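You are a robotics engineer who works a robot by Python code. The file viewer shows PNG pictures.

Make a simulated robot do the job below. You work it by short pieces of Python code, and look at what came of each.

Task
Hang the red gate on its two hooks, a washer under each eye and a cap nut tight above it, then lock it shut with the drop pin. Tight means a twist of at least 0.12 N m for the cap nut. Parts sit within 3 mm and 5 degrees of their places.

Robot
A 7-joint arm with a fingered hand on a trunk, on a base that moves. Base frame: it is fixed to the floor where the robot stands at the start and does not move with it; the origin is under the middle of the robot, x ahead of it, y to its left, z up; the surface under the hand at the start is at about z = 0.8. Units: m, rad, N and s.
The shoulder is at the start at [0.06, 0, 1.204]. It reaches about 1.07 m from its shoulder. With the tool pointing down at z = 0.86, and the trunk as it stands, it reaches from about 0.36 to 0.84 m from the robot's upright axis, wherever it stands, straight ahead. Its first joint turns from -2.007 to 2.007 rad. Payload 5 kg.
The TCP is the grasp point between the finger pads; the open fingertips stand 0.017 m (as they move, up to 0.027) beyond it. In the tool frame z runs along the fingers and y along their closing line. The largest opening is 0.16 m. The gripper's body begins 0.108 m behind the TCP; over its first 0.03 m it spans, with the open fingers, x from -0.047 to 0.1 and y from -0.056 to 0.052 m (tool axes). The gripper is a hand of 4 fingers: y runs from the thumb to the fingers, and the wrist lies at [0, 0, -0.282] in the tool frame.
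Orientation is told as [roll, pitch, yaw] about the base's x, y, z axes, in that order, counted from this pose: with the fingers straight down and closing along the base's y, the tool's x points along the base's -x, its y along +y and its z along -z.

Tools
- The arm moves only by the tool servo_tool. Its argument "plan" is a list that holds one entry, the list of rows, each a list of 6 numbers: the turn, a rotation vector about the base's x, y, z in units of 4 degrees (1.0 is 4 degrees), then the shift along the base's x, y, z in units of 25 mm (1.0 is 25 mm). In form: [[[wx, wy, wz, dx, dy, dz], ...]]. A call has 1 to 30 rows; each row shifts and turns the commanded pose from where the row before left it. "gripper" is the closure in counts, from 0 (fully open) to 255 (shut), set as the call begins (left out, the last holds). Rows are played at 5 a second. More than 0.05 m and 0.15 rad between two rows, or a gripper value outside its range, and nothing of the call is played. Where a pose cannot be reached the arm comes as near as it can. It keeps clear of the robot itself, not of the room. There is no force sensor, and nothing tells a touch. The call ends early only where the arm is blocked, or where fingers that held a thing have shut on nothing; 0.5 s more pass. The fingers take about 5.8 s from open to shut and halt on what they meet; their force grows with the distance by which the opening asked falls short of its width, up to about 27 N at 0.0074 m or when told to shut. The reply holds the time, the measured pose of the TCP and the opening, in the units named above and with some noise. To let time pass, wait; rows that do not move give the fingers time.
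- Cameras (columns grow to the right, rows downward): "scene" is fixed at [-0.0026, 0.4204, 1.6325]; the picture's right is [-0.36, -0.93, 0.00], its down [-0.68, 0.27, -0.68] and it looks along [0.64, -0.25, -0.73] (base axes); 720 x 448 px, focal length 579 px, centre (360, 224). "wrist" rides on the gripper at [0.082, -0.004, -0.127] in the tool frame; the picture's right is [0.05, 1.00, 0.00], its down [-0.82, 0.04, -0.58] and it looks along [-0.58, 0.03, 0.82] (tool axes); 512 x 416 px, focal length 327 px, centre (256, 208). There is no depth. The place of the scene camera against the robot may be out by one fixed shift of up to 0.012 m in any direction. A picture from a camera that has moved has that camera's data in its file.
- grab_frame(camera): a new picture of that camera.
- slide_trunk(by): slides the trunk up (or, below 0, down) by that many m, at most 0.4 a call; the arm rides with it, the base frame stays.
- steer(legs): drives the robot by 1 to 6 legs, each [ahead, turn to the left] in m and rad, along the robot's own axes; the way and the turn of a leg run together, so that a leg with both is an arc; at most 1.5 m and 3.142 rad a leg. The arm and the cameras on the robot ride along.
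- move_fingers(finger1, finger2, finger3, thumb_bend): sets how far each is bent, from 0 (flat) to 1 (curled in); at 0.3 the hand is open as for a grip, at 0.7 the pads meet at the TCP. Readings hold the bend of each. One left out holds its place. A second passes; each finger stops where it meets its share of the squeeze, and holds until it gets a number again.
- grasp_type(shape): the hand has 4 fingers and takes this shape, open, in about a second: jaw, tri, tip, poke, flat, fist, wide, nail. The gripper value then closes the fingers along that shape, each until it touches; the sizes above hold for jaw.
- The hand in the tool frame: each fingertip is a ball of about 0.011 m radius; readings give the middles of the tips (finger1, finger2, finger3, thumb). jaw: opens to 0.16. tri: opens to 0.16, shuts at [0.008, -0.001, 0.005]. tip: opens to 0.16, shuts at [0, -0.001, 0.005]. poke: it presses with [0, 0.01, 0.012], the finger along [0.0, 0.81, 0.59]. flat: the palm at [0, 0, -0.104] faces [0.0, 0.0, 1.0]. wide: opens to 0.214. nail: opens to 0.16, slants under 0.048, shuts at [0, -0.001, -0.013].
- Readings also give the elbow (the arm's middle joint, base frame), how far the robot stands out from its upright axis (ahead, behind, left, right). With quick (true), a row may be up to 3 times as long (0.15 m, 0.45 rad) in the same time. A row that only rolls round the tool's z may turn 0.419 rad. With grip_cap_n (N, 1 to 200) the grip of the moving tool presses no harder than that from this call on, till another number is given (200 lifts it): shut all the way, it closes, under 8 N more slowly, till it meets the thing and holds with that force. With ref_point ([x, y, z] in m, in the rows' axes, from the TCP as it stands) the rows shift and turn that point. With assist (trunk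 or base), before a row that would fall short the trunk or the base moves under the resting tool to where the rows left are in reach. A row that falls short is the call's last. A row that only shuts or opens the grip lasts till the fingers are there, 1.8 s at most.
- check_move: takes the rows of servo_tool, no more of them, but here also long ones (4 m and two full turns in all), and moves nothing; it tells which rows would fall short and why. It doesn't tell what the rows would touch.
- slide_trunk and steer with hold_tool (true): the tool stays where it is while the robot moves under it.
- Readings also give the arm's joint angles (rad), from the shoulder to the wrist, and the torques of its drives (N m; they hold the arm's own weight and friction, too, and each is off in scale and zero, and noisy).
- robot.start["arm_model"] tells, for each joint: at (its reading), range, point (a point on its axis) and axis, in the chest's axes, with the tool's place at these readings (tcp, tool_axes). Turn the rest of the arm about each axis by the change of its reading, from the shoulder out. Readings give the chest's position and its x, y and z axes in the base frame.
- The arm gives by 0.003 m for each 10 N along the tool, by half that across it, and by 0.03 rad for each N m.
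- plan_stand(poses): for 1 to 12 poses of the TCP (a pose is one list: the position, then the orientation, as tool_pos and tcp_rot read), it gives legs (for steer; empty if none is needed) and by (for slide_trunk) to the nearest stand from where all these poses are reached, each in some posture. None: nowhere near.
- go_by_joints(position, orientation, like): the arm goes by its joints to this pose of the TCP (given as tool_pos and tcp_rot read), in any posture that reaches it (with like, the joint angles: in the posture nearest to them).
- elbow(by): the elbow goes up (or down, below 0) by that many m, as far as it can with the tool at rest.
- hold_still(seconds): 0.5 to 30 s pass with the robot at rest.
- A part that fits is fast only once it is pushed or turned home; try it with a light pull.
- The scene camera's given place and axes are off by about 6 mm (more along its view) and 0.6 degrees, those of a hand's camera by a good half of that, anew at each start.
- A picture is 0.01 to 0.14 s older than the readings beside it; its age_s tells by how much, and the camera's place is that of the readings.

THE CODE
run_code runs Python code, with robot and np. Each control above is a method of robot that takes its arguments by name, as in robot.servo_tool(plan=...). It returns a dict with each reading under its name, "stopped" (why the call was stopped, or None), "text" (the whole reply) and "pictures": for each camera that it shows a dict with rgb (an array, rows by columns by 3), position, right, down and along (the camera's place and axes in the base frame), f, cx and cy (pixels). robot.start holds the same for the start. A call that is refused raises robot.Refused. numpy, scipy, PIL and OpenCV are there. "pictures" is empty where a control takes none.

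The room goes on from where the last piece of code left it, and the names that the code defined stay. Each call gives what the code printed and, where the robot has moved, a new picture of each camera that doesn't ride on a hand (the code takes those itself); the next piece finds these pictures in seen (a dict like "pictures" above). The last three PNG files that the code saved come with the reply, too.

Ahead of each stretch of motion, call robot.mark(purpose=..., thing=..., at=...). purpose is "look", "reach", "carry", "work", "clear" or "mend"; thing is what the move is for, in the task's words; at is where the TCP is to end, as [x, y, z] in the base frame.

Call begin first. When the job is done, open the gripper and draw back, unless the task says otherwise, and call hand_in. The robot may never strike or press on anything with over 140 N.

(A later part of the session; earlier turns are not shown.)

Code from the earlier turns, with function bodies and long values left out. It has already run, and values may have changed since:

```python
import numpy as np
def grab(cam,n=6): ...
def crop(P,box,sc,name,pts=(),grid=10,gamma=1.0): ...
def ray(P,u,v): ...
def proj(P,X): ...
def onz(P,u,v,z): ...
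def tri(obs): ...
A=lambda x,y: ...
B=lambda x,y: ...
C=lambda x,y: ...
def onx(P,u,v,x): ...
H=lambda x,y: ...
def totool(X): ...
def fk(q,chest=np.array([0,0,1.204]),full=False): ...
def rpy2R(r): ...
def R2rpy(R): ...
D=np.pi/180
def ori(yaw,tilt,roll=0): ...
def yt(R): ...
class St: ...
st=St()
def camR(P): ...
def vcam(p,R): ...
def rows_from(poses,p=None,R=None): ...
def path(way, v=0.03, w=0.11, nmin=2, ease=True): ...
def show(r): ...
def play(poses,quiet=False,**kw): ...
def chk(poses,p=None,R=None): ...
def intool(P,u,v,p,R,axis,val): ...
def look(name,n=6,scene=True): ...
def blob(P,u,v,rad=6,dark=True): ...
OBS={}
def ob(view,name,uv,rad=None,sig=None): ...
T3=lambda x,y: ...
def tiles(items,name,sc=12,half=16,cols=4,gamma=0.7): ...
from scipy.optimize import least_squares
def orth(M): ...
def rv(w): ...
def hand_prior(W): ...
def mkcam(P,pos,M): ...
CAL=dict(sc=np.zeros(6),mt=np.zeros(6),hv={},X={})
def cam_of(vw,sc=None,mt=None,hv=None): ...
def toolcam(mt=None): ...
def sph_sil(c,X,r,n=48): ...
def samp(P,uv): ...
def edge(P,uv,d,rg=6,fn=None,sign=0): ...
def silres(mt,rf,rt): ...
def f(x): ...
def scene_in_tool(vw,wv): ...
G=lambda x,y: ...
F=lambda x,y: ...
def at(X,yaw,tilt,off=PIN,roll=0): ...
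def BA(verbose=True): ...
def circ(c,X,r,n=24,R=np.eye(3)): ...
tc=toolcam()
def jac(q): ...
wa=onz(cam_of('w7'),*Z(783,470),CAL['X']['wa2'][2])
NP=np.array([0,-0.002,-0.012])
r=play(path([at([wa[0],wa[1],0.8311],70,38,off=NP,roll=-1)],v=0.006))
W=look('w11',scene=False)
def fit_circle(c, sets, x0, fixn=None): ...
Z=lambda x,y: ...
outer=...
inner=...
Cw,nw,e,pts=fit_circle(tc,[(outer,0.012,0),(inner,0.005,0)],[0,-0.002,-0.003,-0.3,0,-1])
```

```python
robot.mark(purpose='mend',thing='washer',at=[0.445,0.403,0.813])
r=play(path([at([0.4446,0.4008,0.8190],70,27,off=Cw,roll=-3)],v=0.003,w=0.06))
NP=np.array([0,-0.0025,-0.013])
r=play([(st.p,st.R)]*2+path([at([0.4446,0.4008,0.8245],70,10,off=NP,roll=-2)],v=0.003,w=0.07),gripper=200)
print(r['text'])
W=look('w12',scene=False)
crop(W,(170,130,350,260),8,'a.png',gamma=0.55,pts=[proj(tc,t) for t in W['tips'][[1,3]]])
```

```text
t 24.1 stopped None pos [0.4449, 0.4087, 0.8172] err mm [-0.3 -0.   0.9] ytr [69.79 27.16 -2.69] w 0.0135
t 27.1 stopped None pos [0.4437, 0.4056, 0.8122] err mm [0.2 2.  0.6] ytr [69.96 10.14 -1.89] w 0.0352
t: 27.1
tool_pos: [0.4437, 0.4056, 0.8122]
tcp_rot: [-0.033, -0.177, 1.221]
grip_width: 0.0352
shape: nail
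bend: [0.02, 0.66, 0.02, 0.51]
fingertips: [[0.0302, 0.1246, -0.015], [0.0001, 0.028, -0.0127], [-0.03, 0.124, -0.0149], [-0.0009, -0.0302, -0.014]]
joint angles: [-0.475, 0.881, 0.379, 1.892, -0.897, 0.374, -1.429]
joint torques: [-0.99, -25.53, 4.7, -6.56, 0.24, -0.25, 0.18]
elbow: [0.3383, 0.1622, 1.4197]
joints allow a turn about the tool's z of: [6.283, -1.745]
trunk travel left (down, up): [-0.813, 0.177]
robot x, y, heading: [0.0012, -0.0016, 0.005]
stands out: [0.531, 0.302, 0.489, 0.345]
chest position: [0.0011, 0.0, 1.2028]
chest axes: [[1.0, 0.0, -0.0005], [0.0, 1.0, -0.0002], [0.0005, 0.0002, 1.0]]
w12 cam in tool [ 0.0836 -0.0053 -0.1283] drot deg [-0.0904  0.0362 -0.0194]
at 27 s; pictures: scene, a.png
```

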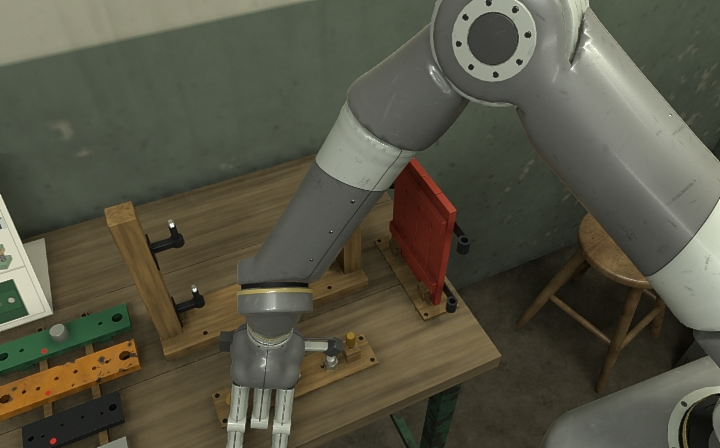

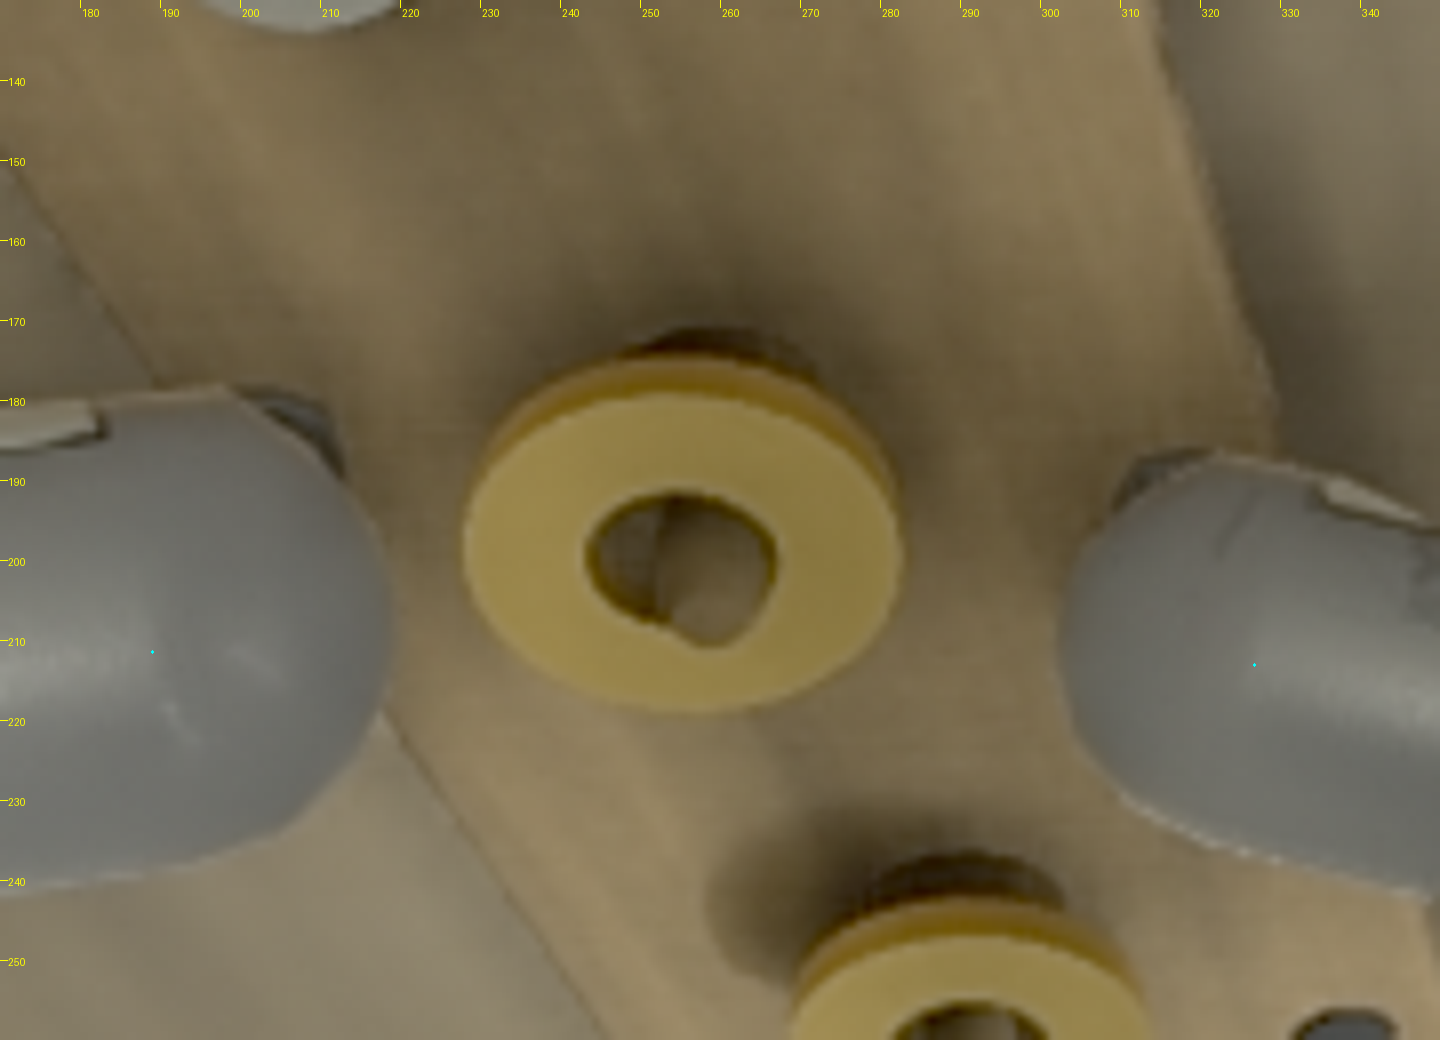

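```python
def ringpts(C,n,r,th):
    e1=np.cross(n,[0,1,0]);e1/=np.linalg.norm(e1);e2=np.cross(n,e1);return C+r*(np.outer(np.cos(th),e1)+np.outer(np.sin(th),e2))
yel=lambda s:s[:,1]-0.6*s[:,2]
def fit_washer(W,C,n,outer=range(0,360,12),inner=(),rg=3,fixn=None):
    tc=toolcam();C=np.array(C,float);n=np.array(n,float);n/=np.linalg.norm(n)
    for it in range(3):
        sets=[]
        for ang,r,sg in((outer,0.012,-1),(inner,0.0052,1)):
            if not len(ang): continue
            E=proj(tc,ringpts(C,n,r,np.array(ang)*D));E2=proj(tc,ringpts(C,n,r,np.array(ang)*D+.01));c0=proj(tc,C);pts=[]
            for e,e2 in zip(E,E2):
                d=np.array([e2[1]-e[1],e[0]-e2[0]]);d/=np.linalg.norm(d);d*=np.sign(d@(e-c0));pts.append(edge(W,e,d,rg if it==0 else 2,yel,sg)[0])
            sets.append((pts,r,0))
        C,n,e,pp=fit_circle(tc,sets,np.r_[C,n],fixn)
    print('washer in tool',C,'n',n,'rms %.2f'%e);return C,n,pp
o,d=ray(tc,255.3,199.9);C0=o+d*0.143
Cw,nw,pp=fit_washer(W,C0,st.R.T@[0,0,1],inner=[0,15,30,45,60,75,90,270,285,300,315,330,345])
print(st.R.T@[0,0,1])
mid=np.array([0,0,-0.0133]);dd=Cw-mid;fw=np.cross(nw,[0,1,0]);fw/=np.linalg.norm(fw);print('below centres',-dd@nw,'offset along',fw,dd@fw)
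# ball centres from outlines
def fit_ball(W,X,r,idx):
    tc=toolcam();X=np.array(X,float)
    for it in range(2):
        c0=proj(tc,X);s=sph_sil(tc,X,r,36);pts=[]
        for k in idx:
            d=s[k%36]-c0;d/=np.linalg.norm(d);pts.append(edge(W,s[k%36],d,3,lambda s:s[:,0]-s[:,2],1)[0])
        def f(y): return [np.linalg.norm(np.cross(np.r_[0,y]-tc['position'],ray(tc,*e)[1]))-r for e in pts]
        X=np.r_[0,least_squares(f,X[1:],x_scale=1e-3,loss='soft_l1',f_scale=2e-4).x]
    return X,pts
Xf,p1=fit_ball(W,W['tips'][1],0.0107,range(11,22));Xt,p2=fit_ball(W,W['tips'][3],0.0132,range(-3,9));print(Xf,Xt)
crop(W,(170,130,350,260),8,'a.png',gamma=0.55,pts=list(pp)+p1+p2)
```

```text
washer in tool [ 0.0011 -0.0026 -0.0065] n [-0.1816 -0.0353 -0.9827] rms 0.10
[-0.1736 -0.0344 -0.9842]
below centres 0.006766451978036284 offset along [ 0.9834  0.     -0.1817] -0.0001818364808516233
[ 0.      0.0286 -0.011 ] [ 0.     -0.031  -0.0128]
at 27 s; pictures: a.png
```

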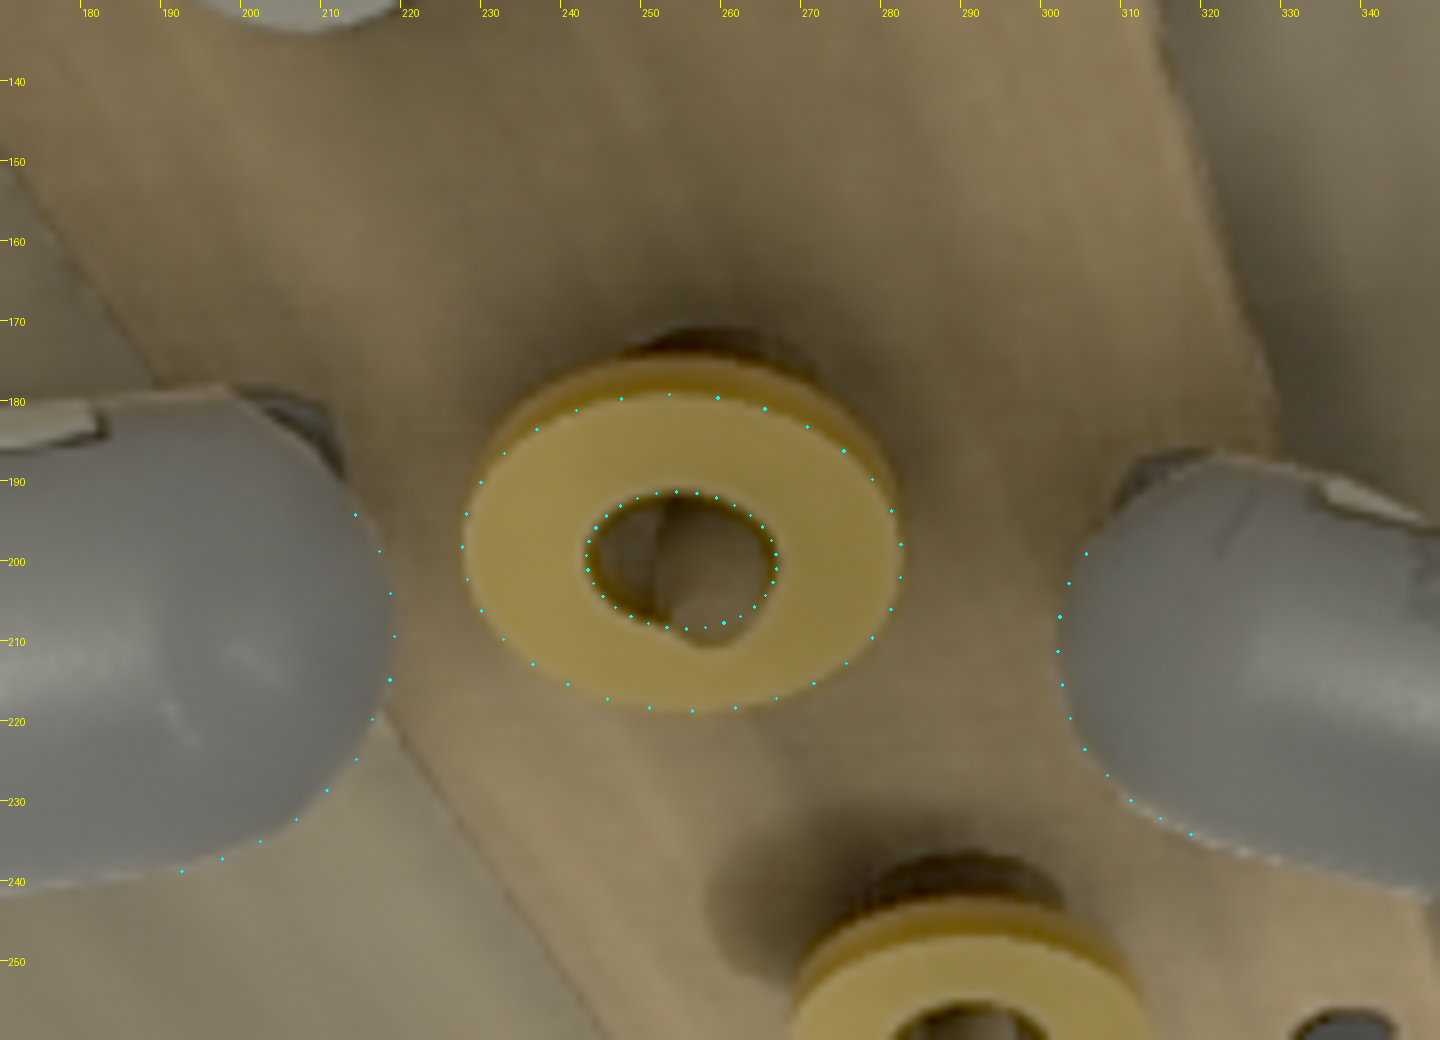

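```python
r=play([at([0.4446,0.4008,0.8255],70,10,off=NP,roll=-2)]*5,gripper=255,grip_cap_n=2)
print(r['fingertips'],r['bend'])
W=look('w13',scene=False)
crop(W,(180,140,340,250),8,'a.png',gamma=0.55)
```

```text
t 28.5 stopped None pos [0.4433, 0.4043, 0.8127] err mm [-0.2  0.7  0.1] ytr [69.96 10.26 -1.89] w 0.0155
[[0.0308, 0.1208, -0.0123], [0.0007, 0.0159, -0.0116], [-0.0296, 0.1206, -0.0111], [0.0003, -0.023, -0.0138]] [0.05, 0.72, 0.05, 0.55]
w13 cam in tool [ 0.0821 -0.0028 -0.1296] drot deg [-0.0442  0.0816 -0.0049]
at 28 s; pictures: scene, a.png
```

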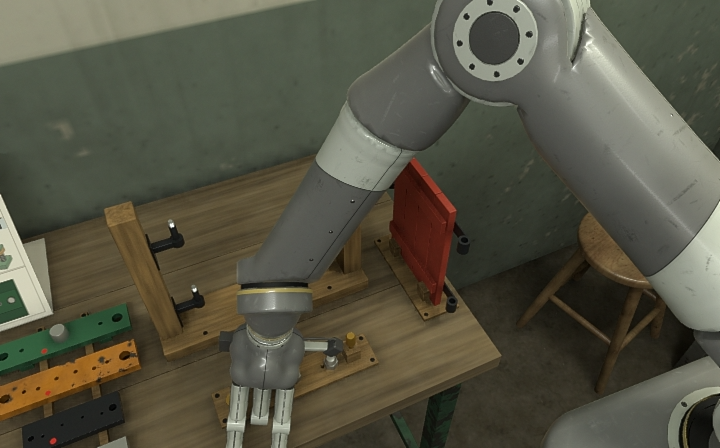

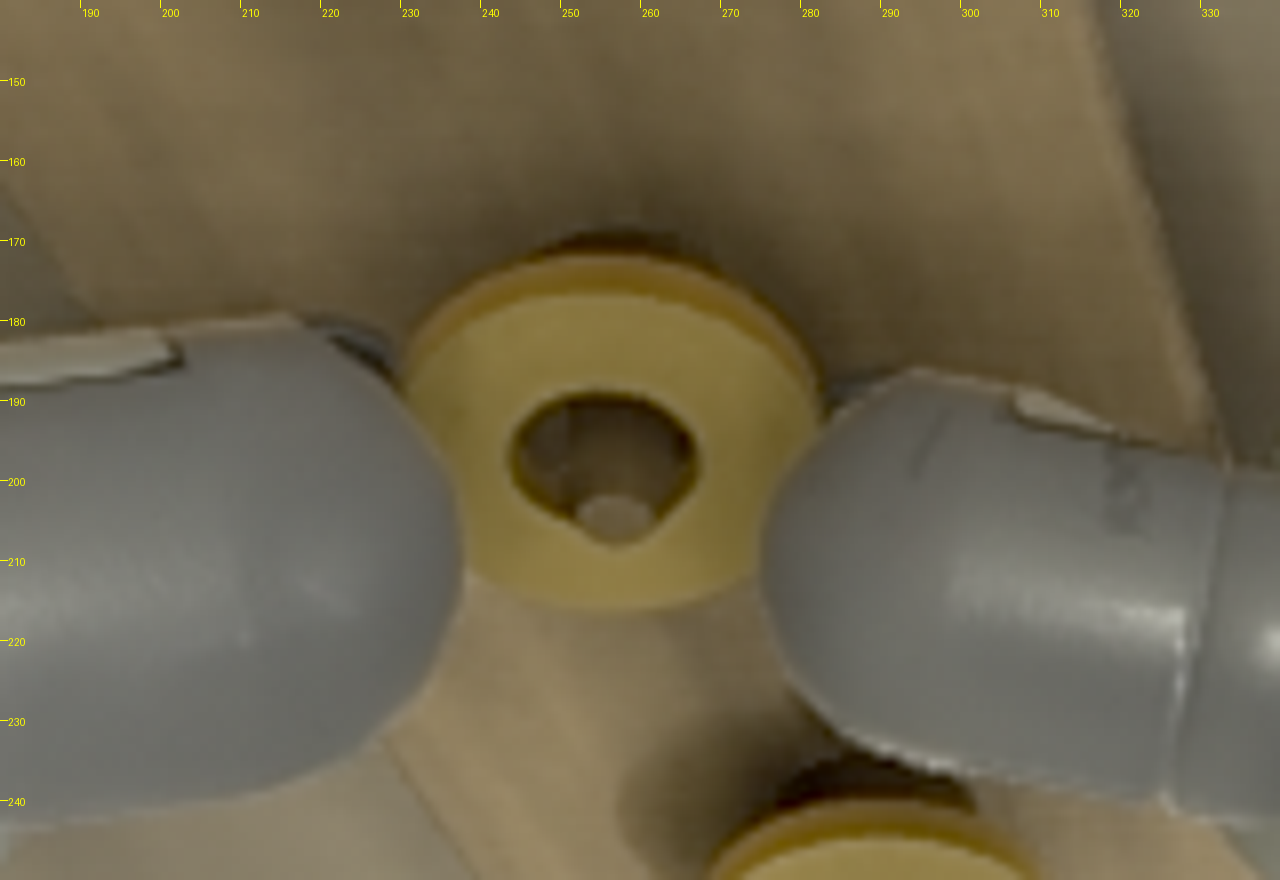

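```python
OUT=[-60,-48,-36,-24,-12,0,12,24,36,48,60,144,156,168,180,192,204,216]
Cw,nw,pp=fit_washer(W,Cw+[0,0,0.0015],nw,outer=OUT,inner=[0,15,30,45,60,75,90,270,285,300,315,330,345])
robot.mark(purpose='carry',thing='washer',at=[0.602,0.467,0.906])
r=play(path([at([0.4446,0.4008,0.8335],70,10,off=NP,roll=-2)],v=0.008))
print(r['fingertips'],r['bend'])
W=look('w14',scene=False)
Cw,nw,pp=fit_washer(W,Cw+[0,0,0.0015],nw,outer=OUT,inner=range(0,360,20),rg=4)
crop(W,(180,140,340,250),8,'a.png',gamma=0.55,pts=pp)
```

```text
washer in tool [ 0.0023 -0.0025 -0.0064] n [-0.1922 -0.0182 -0.9812] rms 0.31
t 29.4 stopped None pos [0.4446, 0.4037, 0.8214] err mm [1.1 0.1 0.8] ytr [69.96 10.26 -1.89] w 0.0132
[[0.0299, 0.1143, -0.007], [0.0007, 0.0159, -0.0116], [-0.0303, 0.1155, -0.0082], [-0.0002, -0.0225, -0.0146]] [0.1, 0.72, 0.09, 0.56]
w14 cam in tool [ 0.082  -0.0028 -0.13  ] drot deg [-0.0027  0.1648 -0.0725]
washer in tool [ 0.0051 -0.0022 -0.0092] n [-0.2264 -0.038  -0.9733] rms 0.36
at 29 s; pictures: scene, a.png
```

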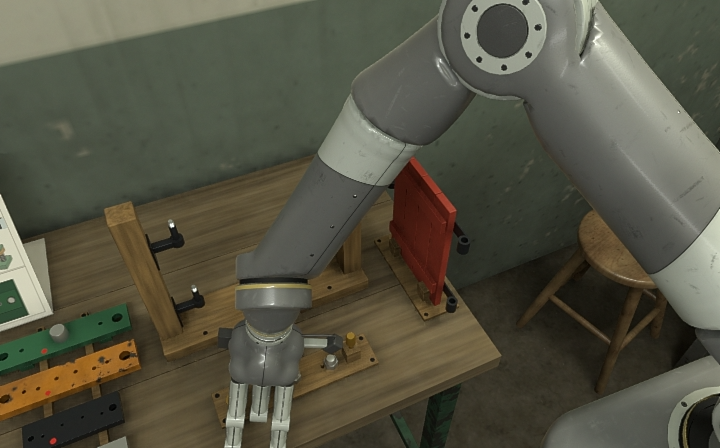

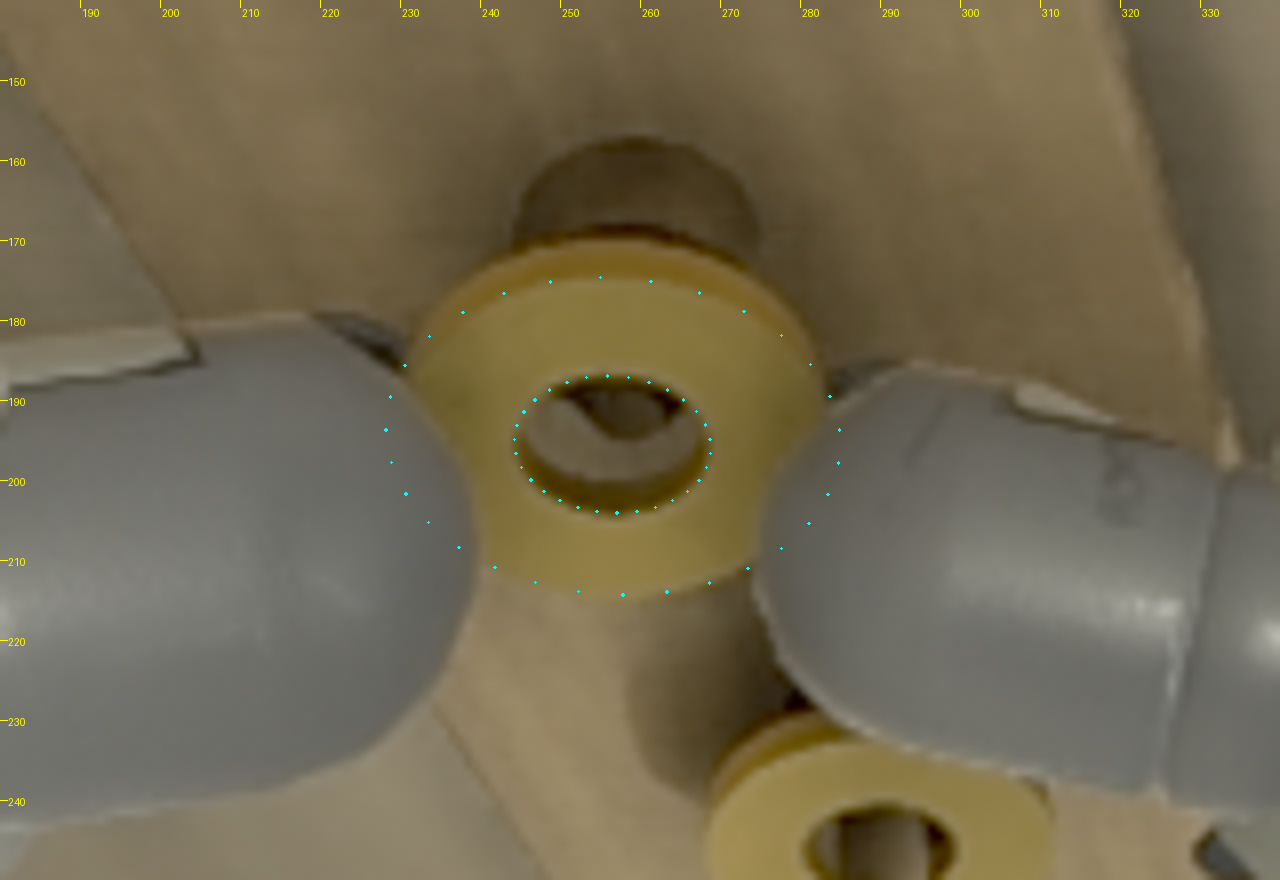

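```python
X=CAL['X'];HG=np.array([X['tipL'][0],X['tipL'][1],0]);fd=X['bs_nl']-X['bs_nr'];FA=np.arctan2(-fd[0],fd[1]);print('frame yaw',FA/D,HG,X['keep'],np.linalg.norm((X['keep']-HG)[:2]),np.arctan2((X['keep']-HG)[0],-(X['keep']-HG)[1])/D)
RF=rv([0,0,FA])
def tof(p): return (np.array(p)-HG)@RF
def onaxis(vw,u,v):
    o,d=ray(cam_of(vw),u,v);t=((HG-o)[:2]@d[:2])/(d[:2]@d[:2]);p=o+t*d;return np.round(np.linalg.norm((p-HG)[:2]),4),np.round(p[2],4)
print('collar L',onaxis('w4',*T3(383,878)),onaxis('w4',*T3(449,925)),'shaft',onaxis('w3',*T3(409,915)),onaxis('w3',*T3(441,916)),'thread',onaxis('w3',*T3(409,941)),onaxis('w3',*T3(436,941)),'tip',onaxis('w3',*T3(410,951)),onaxis('w3',*T3(431,951)))
print('collar U',onaxis('w2',*T3(673,992)),onaxis('w2',*T3(671,1025)),onaxis('w2',*T3(679,1126)))
print('post',tof(tri([(cam_of('s0'),*B(440,716)),(cam_of('w2'),*T3(816,582))])[0]),tof(tri([(cam_of('s0'),*B(208,146)),(cam_of('w1'),*T3(1256,1016))])[0]),tof(tri([(cam_of('s0'),*B(182,56)),(cam_of('w1'),*T3(1192,1055))])[0]))
for n in('p_nl','p_fr','stop_nl','stop_fr','base_nl','pin','or_c','nutL','wa1'): print(n,tof(X[n]))
def sdbox(P,lo,hi):
    lo=np.array(lo);hi=np.array(hi);q=np.abs(P-(lo+hi)/2)-(hi-lo)/2;return np.linalg.norm(np.maximum(q,0),axis=1)+np.minimum(q.max(1),0)
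def sdcyl(P,xy,r,z0,z1):
    q=np.c_[np.linalg.norm(P[:,:2]-xy,axis=1)-r,np.abs(P[:,2]-(z0+z1)/2)-(z1-z0)/2];return np.linalg.norm(np.maximum(q,0),axis=1)+np.minimum(q.max(1),0)
def hand_pts(tips,shape):
    P=[];Rr=[];N=[]
    for i,t in enumerate(np.array(tips)):
        th=i==3;sg=-1 if th else 1;y,z=t[1]*sg,t[2]
        a=np.interp(y,[.012,.031,.059,.093],[30,19,2,-20]) if th else np.interp(y,[.011,.02,.03,.056,.09,.124],[49,44,39,23,-12,-42])
        if shape=='nail' and y<0.04: a=62
        L3=.025 if th else .027;b=np.array([.036,-.108] if th else [.035,-.113]);L1=.061 if th else .0645
        dip=np.array([y+L3*np.sin(a*D),z-L3*np.cos(a*D)]);d=dip-b;L=np.linalg.norm(d)
        an=np.arctan2(d[0],d[1])+np.arccos(np.clip((L1**2+L*L-.04**2)/(2*L1*L),-1,1));pip=b+L1*np.array([np.sin(an),np.cos(an)])
        r0=.0135 if th else .0115
        for k,(u,w) in enumerate([(b,pip),(pip,dip),(dip,np.array([y,z]))]):
            for s in np.linspace(0,1,9):
                q=u+(w-u)*s;P.append([t[0],q[0]*sg,q[1]]);Rr.append(r0+(.0015,.0005,-.0003)[k]);N.append('f%d.%d'%(i+1,k))
        for q,rr,hw in((pip,r0+.002,r0+.003),(dip,r0,r0+.001)):
            for an in np.arange(8)*np.pi/4:
                for sx in(-1,1): P.append([t[0]+sx*hw,(q[0]+rr*np.cos(an))*sg,q[1]+rr*np.sin(an)]);Rr.append(0);N.append('f%d.kn'%(i+1))
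    def box(lo,hi,n,name):
        g=np.stack(np.meshgrid(*[np.linspace(l,h,k) for l,h,k in zip(lo,hi,n)]),-1).reshape(-1,3)
        g=g[(np.isclose(g,lo)|np.isclose(g,hi)).any(1)]
        P.extend(g.tolist());Rr.extend([0]*len(g));N.extend([name]*len(g))
    box([-.047,-.056,-.168],[.047,.052,-.108],(9,19,6),'body');box([-.065,-.007,-.154],[-.047,.007,-.124],(3,4,6),'box');box([.05,-.02,-.15],[.1,.012,-.108],(5,4,4),'cam')
    for z,rr in((-.19,.04),(-.23,.05),(-.28,.06)): P.append([0,0,z]);Rr.append(rr);N.append('wrist')
    return np.array(P),np.array(Rr),np.array(N)
def env(Pw,gate=None,nutU=False):
    P=tof(Pw);E={}
    E['table']=sdbox(P,[-.26,-.42,.76],[.33,1.2,.8008]);E['base']=sdbox(P,[-.045,-.285,.8],[.045,.075,.8235])
    E['tray']=sdbox(P,[-.19,-.25,.8],[-.13,.008,.8068])
    E['post']=sdbox(P,[-.018,.037,.8],[.018,.073,1.099]);E['postR']=sdbox(P,[-.018,-.283,.8],[.018,-.247,1.009]);E['keeper']=sdbox(P,[-.01,-.25,.947],[.01,-.214,.961])
    for n,z in(('L',.8715),('U',1.0215)):
        E['hook'+n]=np.minimum(np.minimum(sdcyl(P,[0,0],.01,z-.014,z),sdbox(P,[-.005,0,z-.013],[.005,.04,z-.002])),sdbox(P,[-.014,.035,z-.033],[.014,.04,z+.018]))
        E['pin'+n]=sdcyl(P,[0,0],.0047,z,z+.0375)
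        if gate is not None: E['eye'+n]=sdcyl(P,[0,0],.012,z,z+.027)
    if nutU: E['nutU']=sdcyl(P,[0,0],.011,1.049,1.069)
    E['droppin']=np.minimum(sdcyl(Pw,X['pin'][:2],.008,.8,.867),sdcyl(Pw,X['pin'][:2],.016,.8,.835))
    if gate is not None:
        G=P@rv([0,0,-gate*D])
        E['gate']=np.minimum(sdbox(G,[-.009,-.205,.838],[.007,-.036,1.075]),sdbox(G,[0,-.2,.85],[.013,-.04,1.055]))
        E['strap']=np.minimum(sdbox(G,[-.011,-.05,.876],[-.006,0,.898]),sdbox(G,[-.011,-.05,1.026],[-.006,0,1.048]))
    return E
def clear(poses,tips,shape,gate=None,nutU=False,top=5,skip=()):
    P,Rr,N=hand_pts(tips,shape);best={}
    for j,(p,R) in enumerate(poses):
        for k,d in env(p+P@R.T,gate,nutU).items():
            d=d-Rr;i=d.argmin()
            if k not in skip and (k not in best or d[i]<best[k][0]): best[k]=(d[i],N[i],j)
    return ' '.join('%s:%.1f(%s@%d)'%(k,v[0]*1e3,v[1],v[2]) for k,v in sorted(best.items(),key=lambda kv:kv[1][0])[:top])
o,d=ray(tc,256.5,195.5);Cw=o+d*(0.0018-o[0])/d[0];print(Cw)
tL=X['tipL']
for t in(30,32,34):
  for ro in(-2,-5):
    print(t,ro,clear([at(tL+[0,0,dz],85,t,off=Cw,roll=ro) for dz in(0.008,0,-0.004,-0.008)],W['tips'],'nail'))
```

```text
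frame yaw 3.762874538916469 [0.5998 0.4637 0.    ] [0.6148 0.2407 0.9601] 0.2235203012118633 3.8655186451728873
collar L (np.float64(0.0098), np.float64(0.8621)) (np.float64(0.0092), np.float64(0.8734)) shaft (np.float64(0.0043), np.float64(0.8996)) (np.float64(0.0042), np.float64(0.8995)) thread (np.float64(0.0034), np.float64(0.9064)) (np.float64(0.0037), np.float64(0.9062)) tip (np.float64(0.0028), np.float64(0.909)) (np.float64(0.0027), np.float64(0.9088))
collar U (np.float64(0.0092), np.float64(1.0123)) (np.float64(0.009), np.float64(1.0222)) (np.float64(0.0047), np.float64(1.0501))
post [-0.0164  0.0394  0.8248] [-0.0172  0.0378  1.0973] [0.0159 0.0381 1.0986]
p_nl [-0.0178 -0.2487  1.0078]
p_fr [ 0.0168 -0.2808  1.0078]
stop_nl [ 0.0069 -0.1753  0.8541]
stop_fr [ 0.0298 -0.2009  0.8526]
base_nl [-0.0459  0.0738  0.8236]
pin [-0.1601 -0.1977  0.8663]
or_c [-0.0504  0.1076  0.8298]
nutL [-0.1595 -0.0997  0.826 ]
wa1 [-0.1596 -0.0038  0.8182]
[ 0.0018 -0.002  -0.0038]
30 -2 pinU:-2.3(box@0) hookU:0.2(body@2) pinL:2.5(f2.2@3) post:25.6(f2.2@0) hookL:25.9(f2.2@3)
30 -5 hookU:0.4(body@2) pinU:1.3(box@0) pinL:2.5(f4.2@3) post:25.1(f2.2@0) hookL:25.2(f2.2@3)
32 -2 pinU:2.5(box@0) pinL:2.5(f2.2@3) hookU:4.1(body@2) hookL:25.8(f2.2@3) post:25.9(f2.2@0)
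32 -5 pinL:2.6(f4.2@3) pinU:4.3(box@0) hookU:4.3(body@2) hookL:25.1(f2.2@3) post:25.3(f2.2@0)
34 -2 pinL:2.5(f2.2@3) pinU:7.2(box@0) hookU:8.1(body@2) hookL:25.7(f2.2@3) post:26.1(f2.2@0)
34 -5 pinL:2.7(f4.2@3) hookU:8.2(body@2) pinU:8.4(box@0) hookL:25.0(f2.2@3) post:25.5(f2.2@0)
at 29 s; pictures: none, as the robot has not moved
```

```python
way=[at([0.452,0.402,0.865],71,14,off=Cw,roll=-2),at([0.55,0.425,0.925],79,31,off=Cw,roll=-3),at(tL+[-0.0005,-0.004,0.018],83,35,off=Cw,roll=-3)]
ps=path(way,v=0.018,w=0.07)
print(len(ps),clear(ps,W['tips'],'nail'));print(chk(ps))
r=play(ps)
print(r['fingertips'],r['bend'],r['joint angles'])
W=look('w15')
c=cam_of('w15')
crop(W,(170,60,350,240),7,'a.png',gamma=0.6,pts=[proj(c,tL),proj(tc,Cw)]+list(circ(c,[tL[0],tL[1],0.8725],0.0095)))
```

```text
14 pinU:14.5(box@13) pinL:17.2(f2.2@13) table:18.8(f1.2@0) tray:21.2(f2.2@0) hookU:23.5(body@13)
every row is in reach
fingertips at the last pose, as now bent (base frame): [[0.481, 0.453, 0.909], [0.581, 0.46, 0.934], [0.486, 0.502, 0.944], [0.618, 0.453, 0.938]]
t 32.7 stopped None pos [0.598, 0.4653, 0.9254] err mm [0.1 1.7 0.7] ytr [82.96 35.12 -3.27] w 0.0132
[[0.0297, 0.1149, -0.0079], [0.0007, 0.0159, -0.0116], [-0.0303, 0.1155, -0.0082], [-0.0002, -0.0225, -0.0146]] [0.1, 0.72, 0.09, 0.56] [0.075, 1.08, 0.906, 1.639, -0.89, 0.41, -2.079]
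w15 cam in tool [ 0.0834 -0.0051 -0.1275] drot deg [0.002  0.0908 0.0642]
at 33 s; pictures: scene, a.png
```

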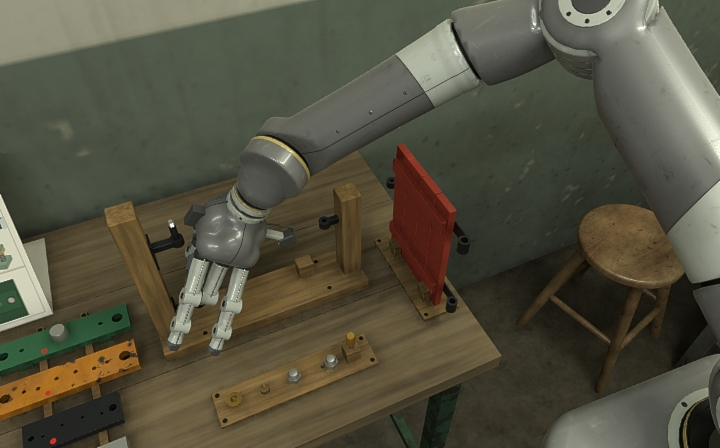

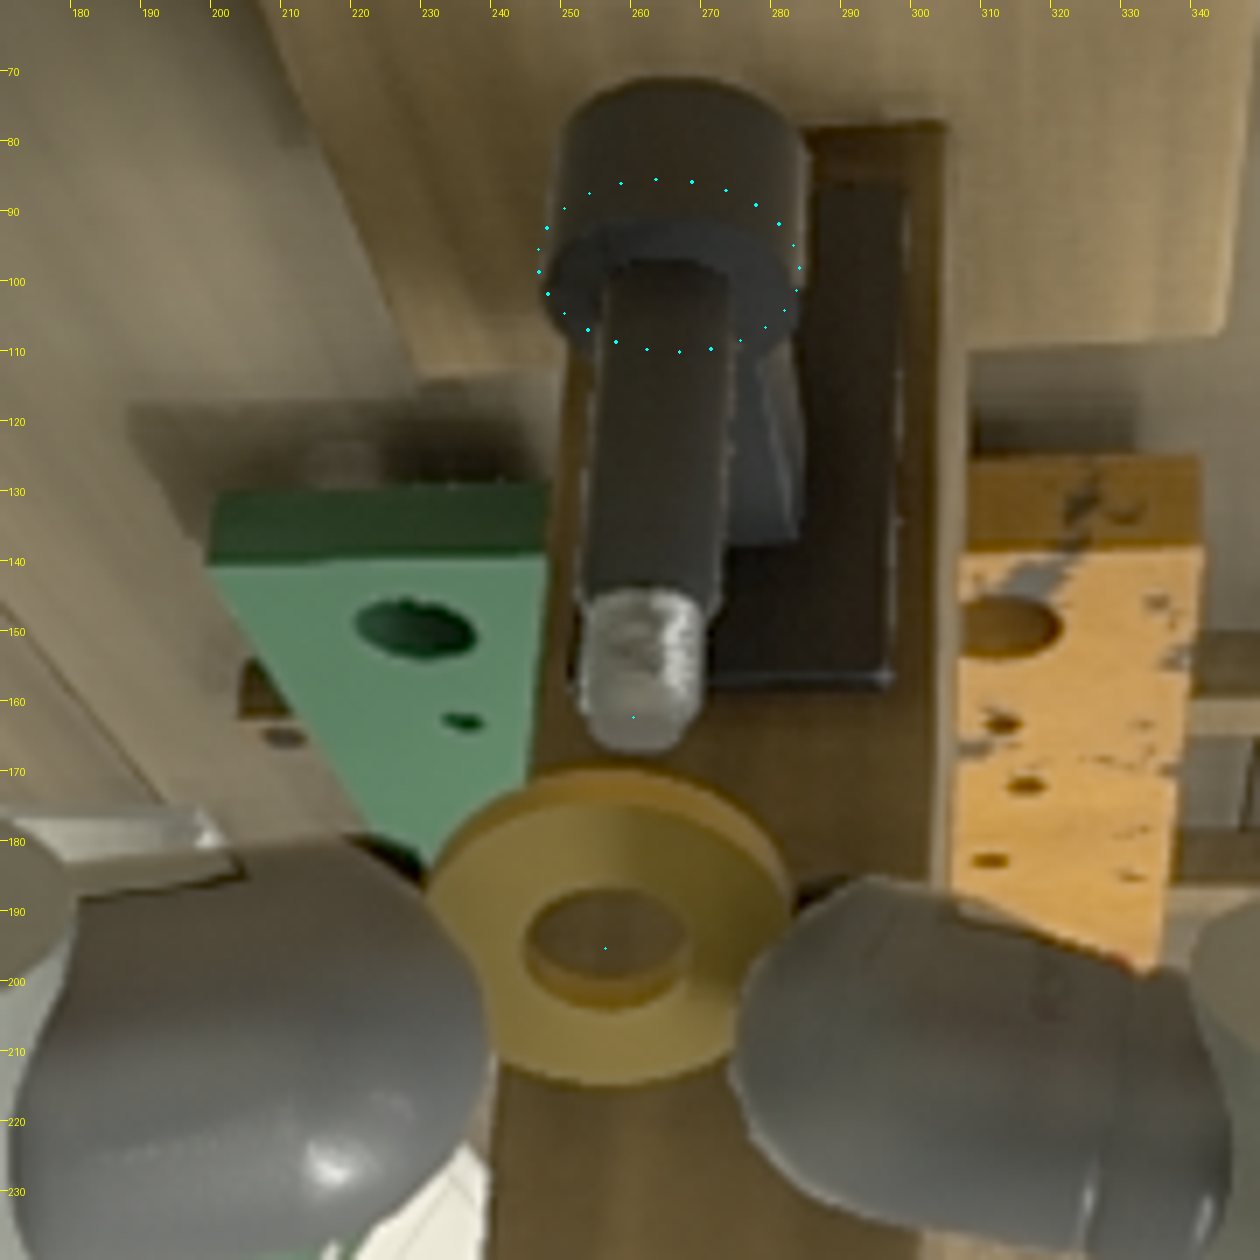

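```python
Z=lambda x,y:(170+x/7,60+y/7)
ob('w15','tipL',Z(639,721),sig=0.4);ob('w15','base_nl',Z(1224,332),sig=0.5);ob('w15','or_c',Z(1203,548),sig=0.4)
BA(['tipL','base_nl','or_c']);tL=X['tipL']
nw=np.array([-0.21,-0.04,-0.977]);Cm=Cw-0.0015*nw
p,R=cam_of('w15')['H'];bias=(p+R@Cm)-(st.p+st.R@Cm);print('washer now rel tip',(p+R@Cm-tL)*1e3,'bias',bias*1e3)
ps=path([at(tL-bias+[0,0,0.007],83,35,off=Cm,roll=-3),at(tL-bias+[0,0,0.001],83,35,off=Cm,roll=-3)],v=0.005)
r=play(ps)
W=look('w16',scene=False)
c=cam_of('w16')
crop(W,(200,120,320,240),9,'a.png',gamma=0.6,pts=[proj(c,tL),proj(tc,Cw),proj(tc,Cm)])
```

```text
cost 42.0 n 141 scene [ 1.35 -8.62  8.1   0.21  0.16  0.41] mount [-1.13 -2.35  2.4  -0.06  0.08  0.09]
w1 [-0.9   0.33  0.9  -0.04 -0.17 -0.05] hand-cmd mm [-1.5  0.4  1.4]
w15 [-0.   -0.77  0.43  0.05  0.08  0.1 ] hand-cmd mm [0.7 0.1 0.5]
w2 [-0.64  0.44 -0.01  0.13 -0.02  0.04] hand-cmd mm [-0.5  0.2 -1. ]
w3 [ 1.08 -0.28 -0.01 -0.04  0.   -0.03] hand-cmd mm [ 0.6 -0.  -0.2]
w4 [-0.36  0.01 -0.36 -0.05  0.03 -0.08] hand-cmd mm [-0.6 -1.3  3.1]
w7 [ 0.65 -0.13 -0.52 -0.13 -0.06 -0.02] hand-cmd mm [0.2 0.1 0.8]
base_nl [0.5497 0.5358 0.8233] [0.7 1.  0.8] w4:0.4 w3:0.1 w2:0.6 w1:0.3 w15:0.9
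or_c [0.5465 0.5741 0.8275] [0.8 1.3 0.9] w4:0.9 w3:0.5 w2:1.9 w15:1.1
tipL [0.5996 0.4641 0.909 ] [0.6 0.8 0.7] s0:0.3 w1:0.4 w2:0.4 w3:0.2 w15:0.3
washer now rel tip [ 0.3958 -3.713  17.0342] bias [0.6846 0.0511 0.5265]
t 34.0 stopped None pos [0.5972, 0.4684, 0.9092] err mm [-0.3  1.1  0.5] ytr [82.96 35.12 -3.27] w 0.0132
w16 cam in tool [ 0.0813 -0.0042 -0.1285] drot deg [ 0.0347  0.0259 -0.0188]
at 34 s; pictures: scene, a.png
```

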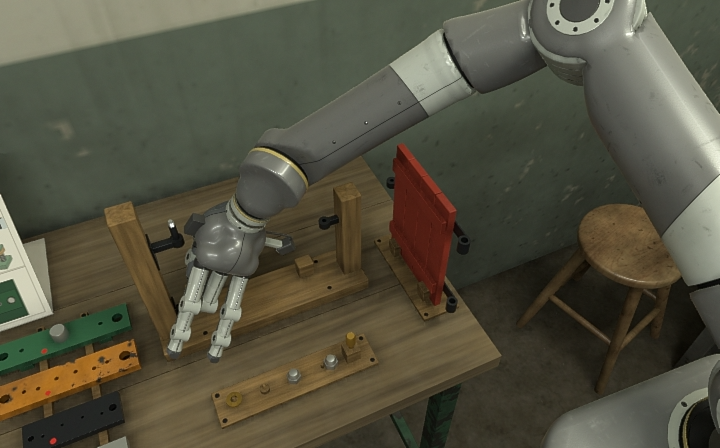

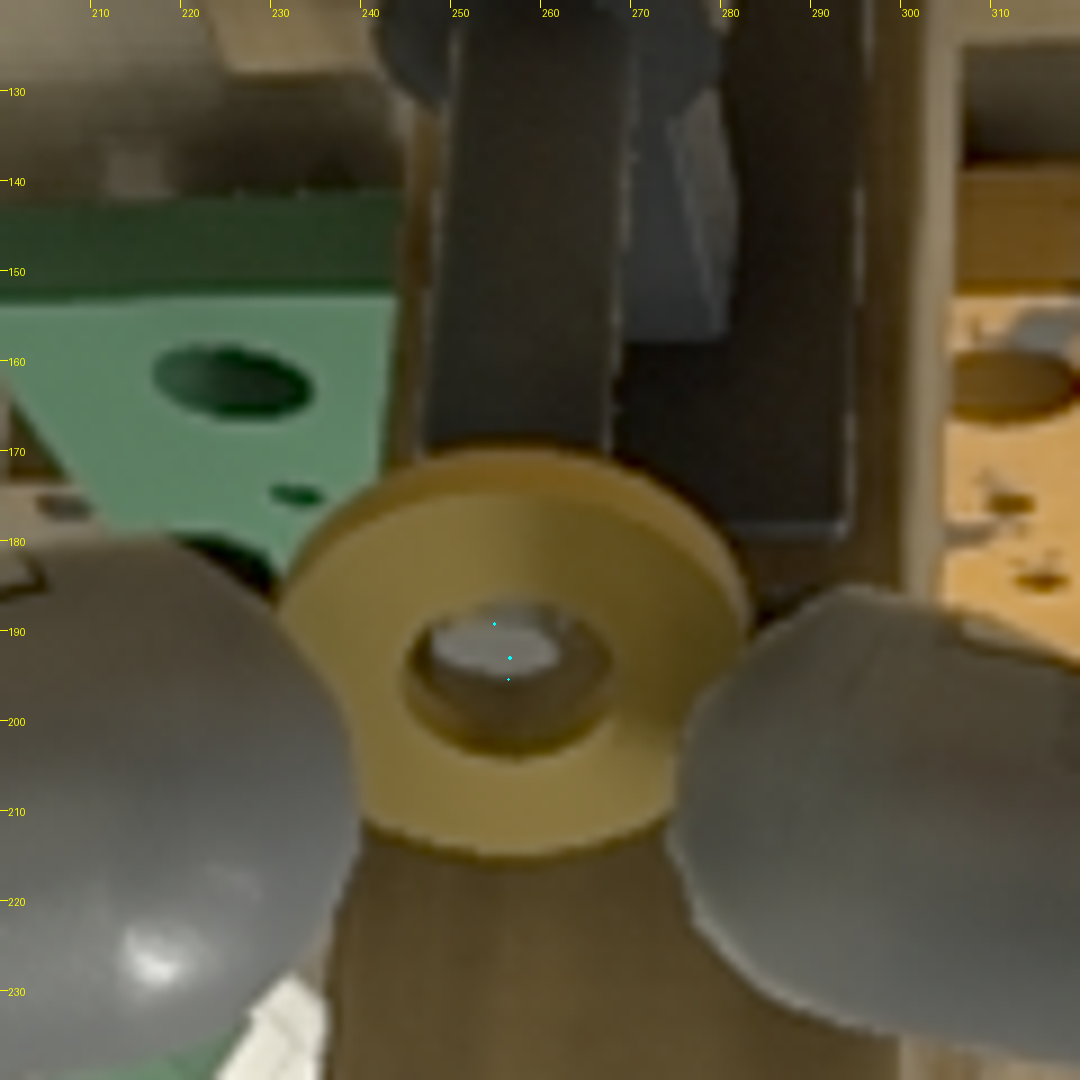

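```python
del OBS[('w15','or_c')]
r=play(path([(st.p+[0.0006,0,-0.0065],st.R)],v=0.004))
W=look('w17',scene=False)
crop(W,(200,120,320,240),9,'a.png',gamma=0.6,pts=[proj(tc,Cw),proj(tc,Cm)])
BA(['tipL','tipU','wa1'])
```

```text
t 35.1 stopped None pos [0.5977, 0.4685, 0.9041] err mm [-0.4  1.2  1.9] ytr [82.96 35.12 -3.27] w 0.0132
w17 cam in tool [ 0.0842 -0.0051 -0.1264] drot deg [ 0.0374 -0.0129 -0.0055]
cost 29.5 n 139 scene [ 1.99 -8.28  8.09  0.19  0.2   0.39] mount [-1.2  -2.31  2.34 -0.06  0.12  0.11]
w1 [-0.83  0.34  0.88 -0.04 -0.16 -0.05] hand-cmd mm [-1.4  0.4  1.4]
w15 [ 0.13 -0.5   0.   -0.04  0.01  0.03] hand-cmd mm [0.8 0.3 0.1]
w2 [-0.62  0.45  0.05  0.12  0.    0.04] hand-cmd mm [-0.5  0.2 -1. ]
w3 [ 1.07 -0.31  0.05  0.02  0.03 -0.01] hand-cmd mm [ 0.6 -0.  -0.2]
w4 [-0.49 -0.11 -0.17  0.02  0.   -0.05] hand-cmd mm [-0.7 -1.4  3.3]
w7 [ 0.53 -0.24 -0.38 -0.11 -0.04 -0.02] hand-cmd mm [0.1 0.  0.9]
tipL [0.5996 0.4639 0.9089] [0.6 0.8 0.6] s0:0.2 w1:0.4 w2:0.4 w3:0.1 w15:0.1
tipU [0.5997 0.4639 1.0592] [0.7 0.8 0.6] s0:0.2 w1:0.3 w2:0.1
wa1 [0.4407 0.4497 0.8181] [0.5 0.8 0.7] w2:0.1 s0:0.2 w1:0.2 w3:0.2 w4:0.2
at 35 s; pictures: scene, a.png
```

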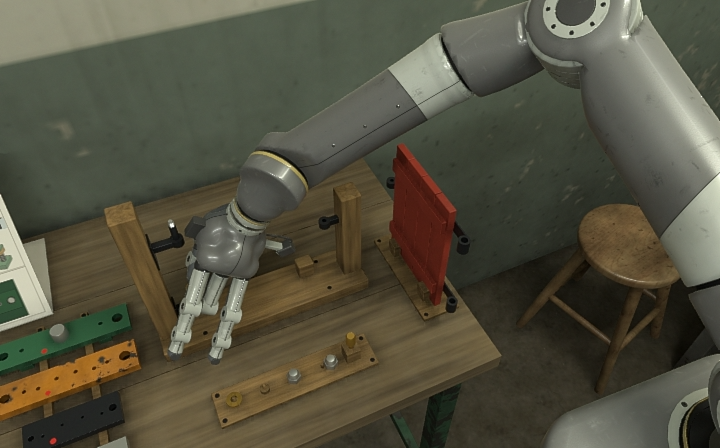

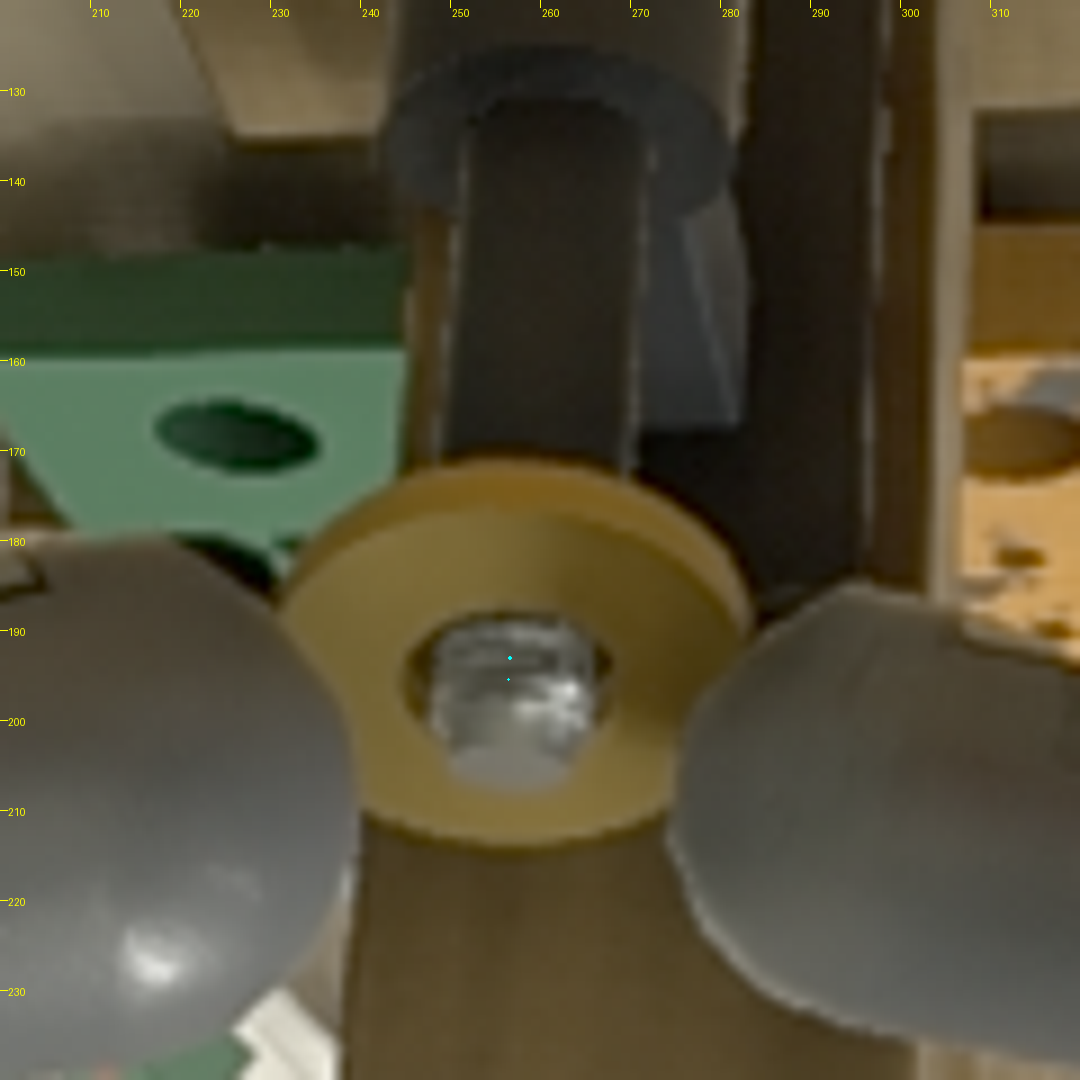

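```python
ps=path([(st.p+[0,-0.0003,-0.019],st.R)],v=0.004)
print(clear(ps,W['tips'],'nail'))
r=play(ps)
W=look('w18',scene=False)
crop(W,(200,120,320,270),6,'a.png',gamma=0.6,pts=[proj(tc,Cw),proj(tc,Cm)])
robot.mark(purpose='clear',thing='washer',at=[float(x) for x in st.p])
r=play([(st.p,st.R)],gripper=198)
W=look('w19',scene=False)
crop(W,(170,120,350,270),7,'b.png',gamma=0.6)
```

```text
pinL:2.5(f4.2@2) hookU:5.0(box@6) pinU:10.0(box@0) hookL:10.8(f2.2@6) post:25.7(f2.2@0)
t 36.9 stopped None pos [0.5984, 0.4665, 0.8836] err mm [ 0.3 -0.5  0.4] ytr [82.96 35.12 -3.27] w 0.0131
w18 cam in tool [ 0.0808 -0.0041 -0.1282] drot deg [ 0.1291 -0.0827  0.0376]
t 38.3 stopped None pos [0.5983, 0.4666, 0.8838] err mm [ 0.2 -0.4  0.6] ytr [82.96 35.12 -3.27] w 0.0348
w19 cam in tool [ 0.0808 -0.0041 -0.1282] drot deg [ 0.1103 -0.0871  0.044 ]
at 38 s; pictures: scene, a.png, b.png
```

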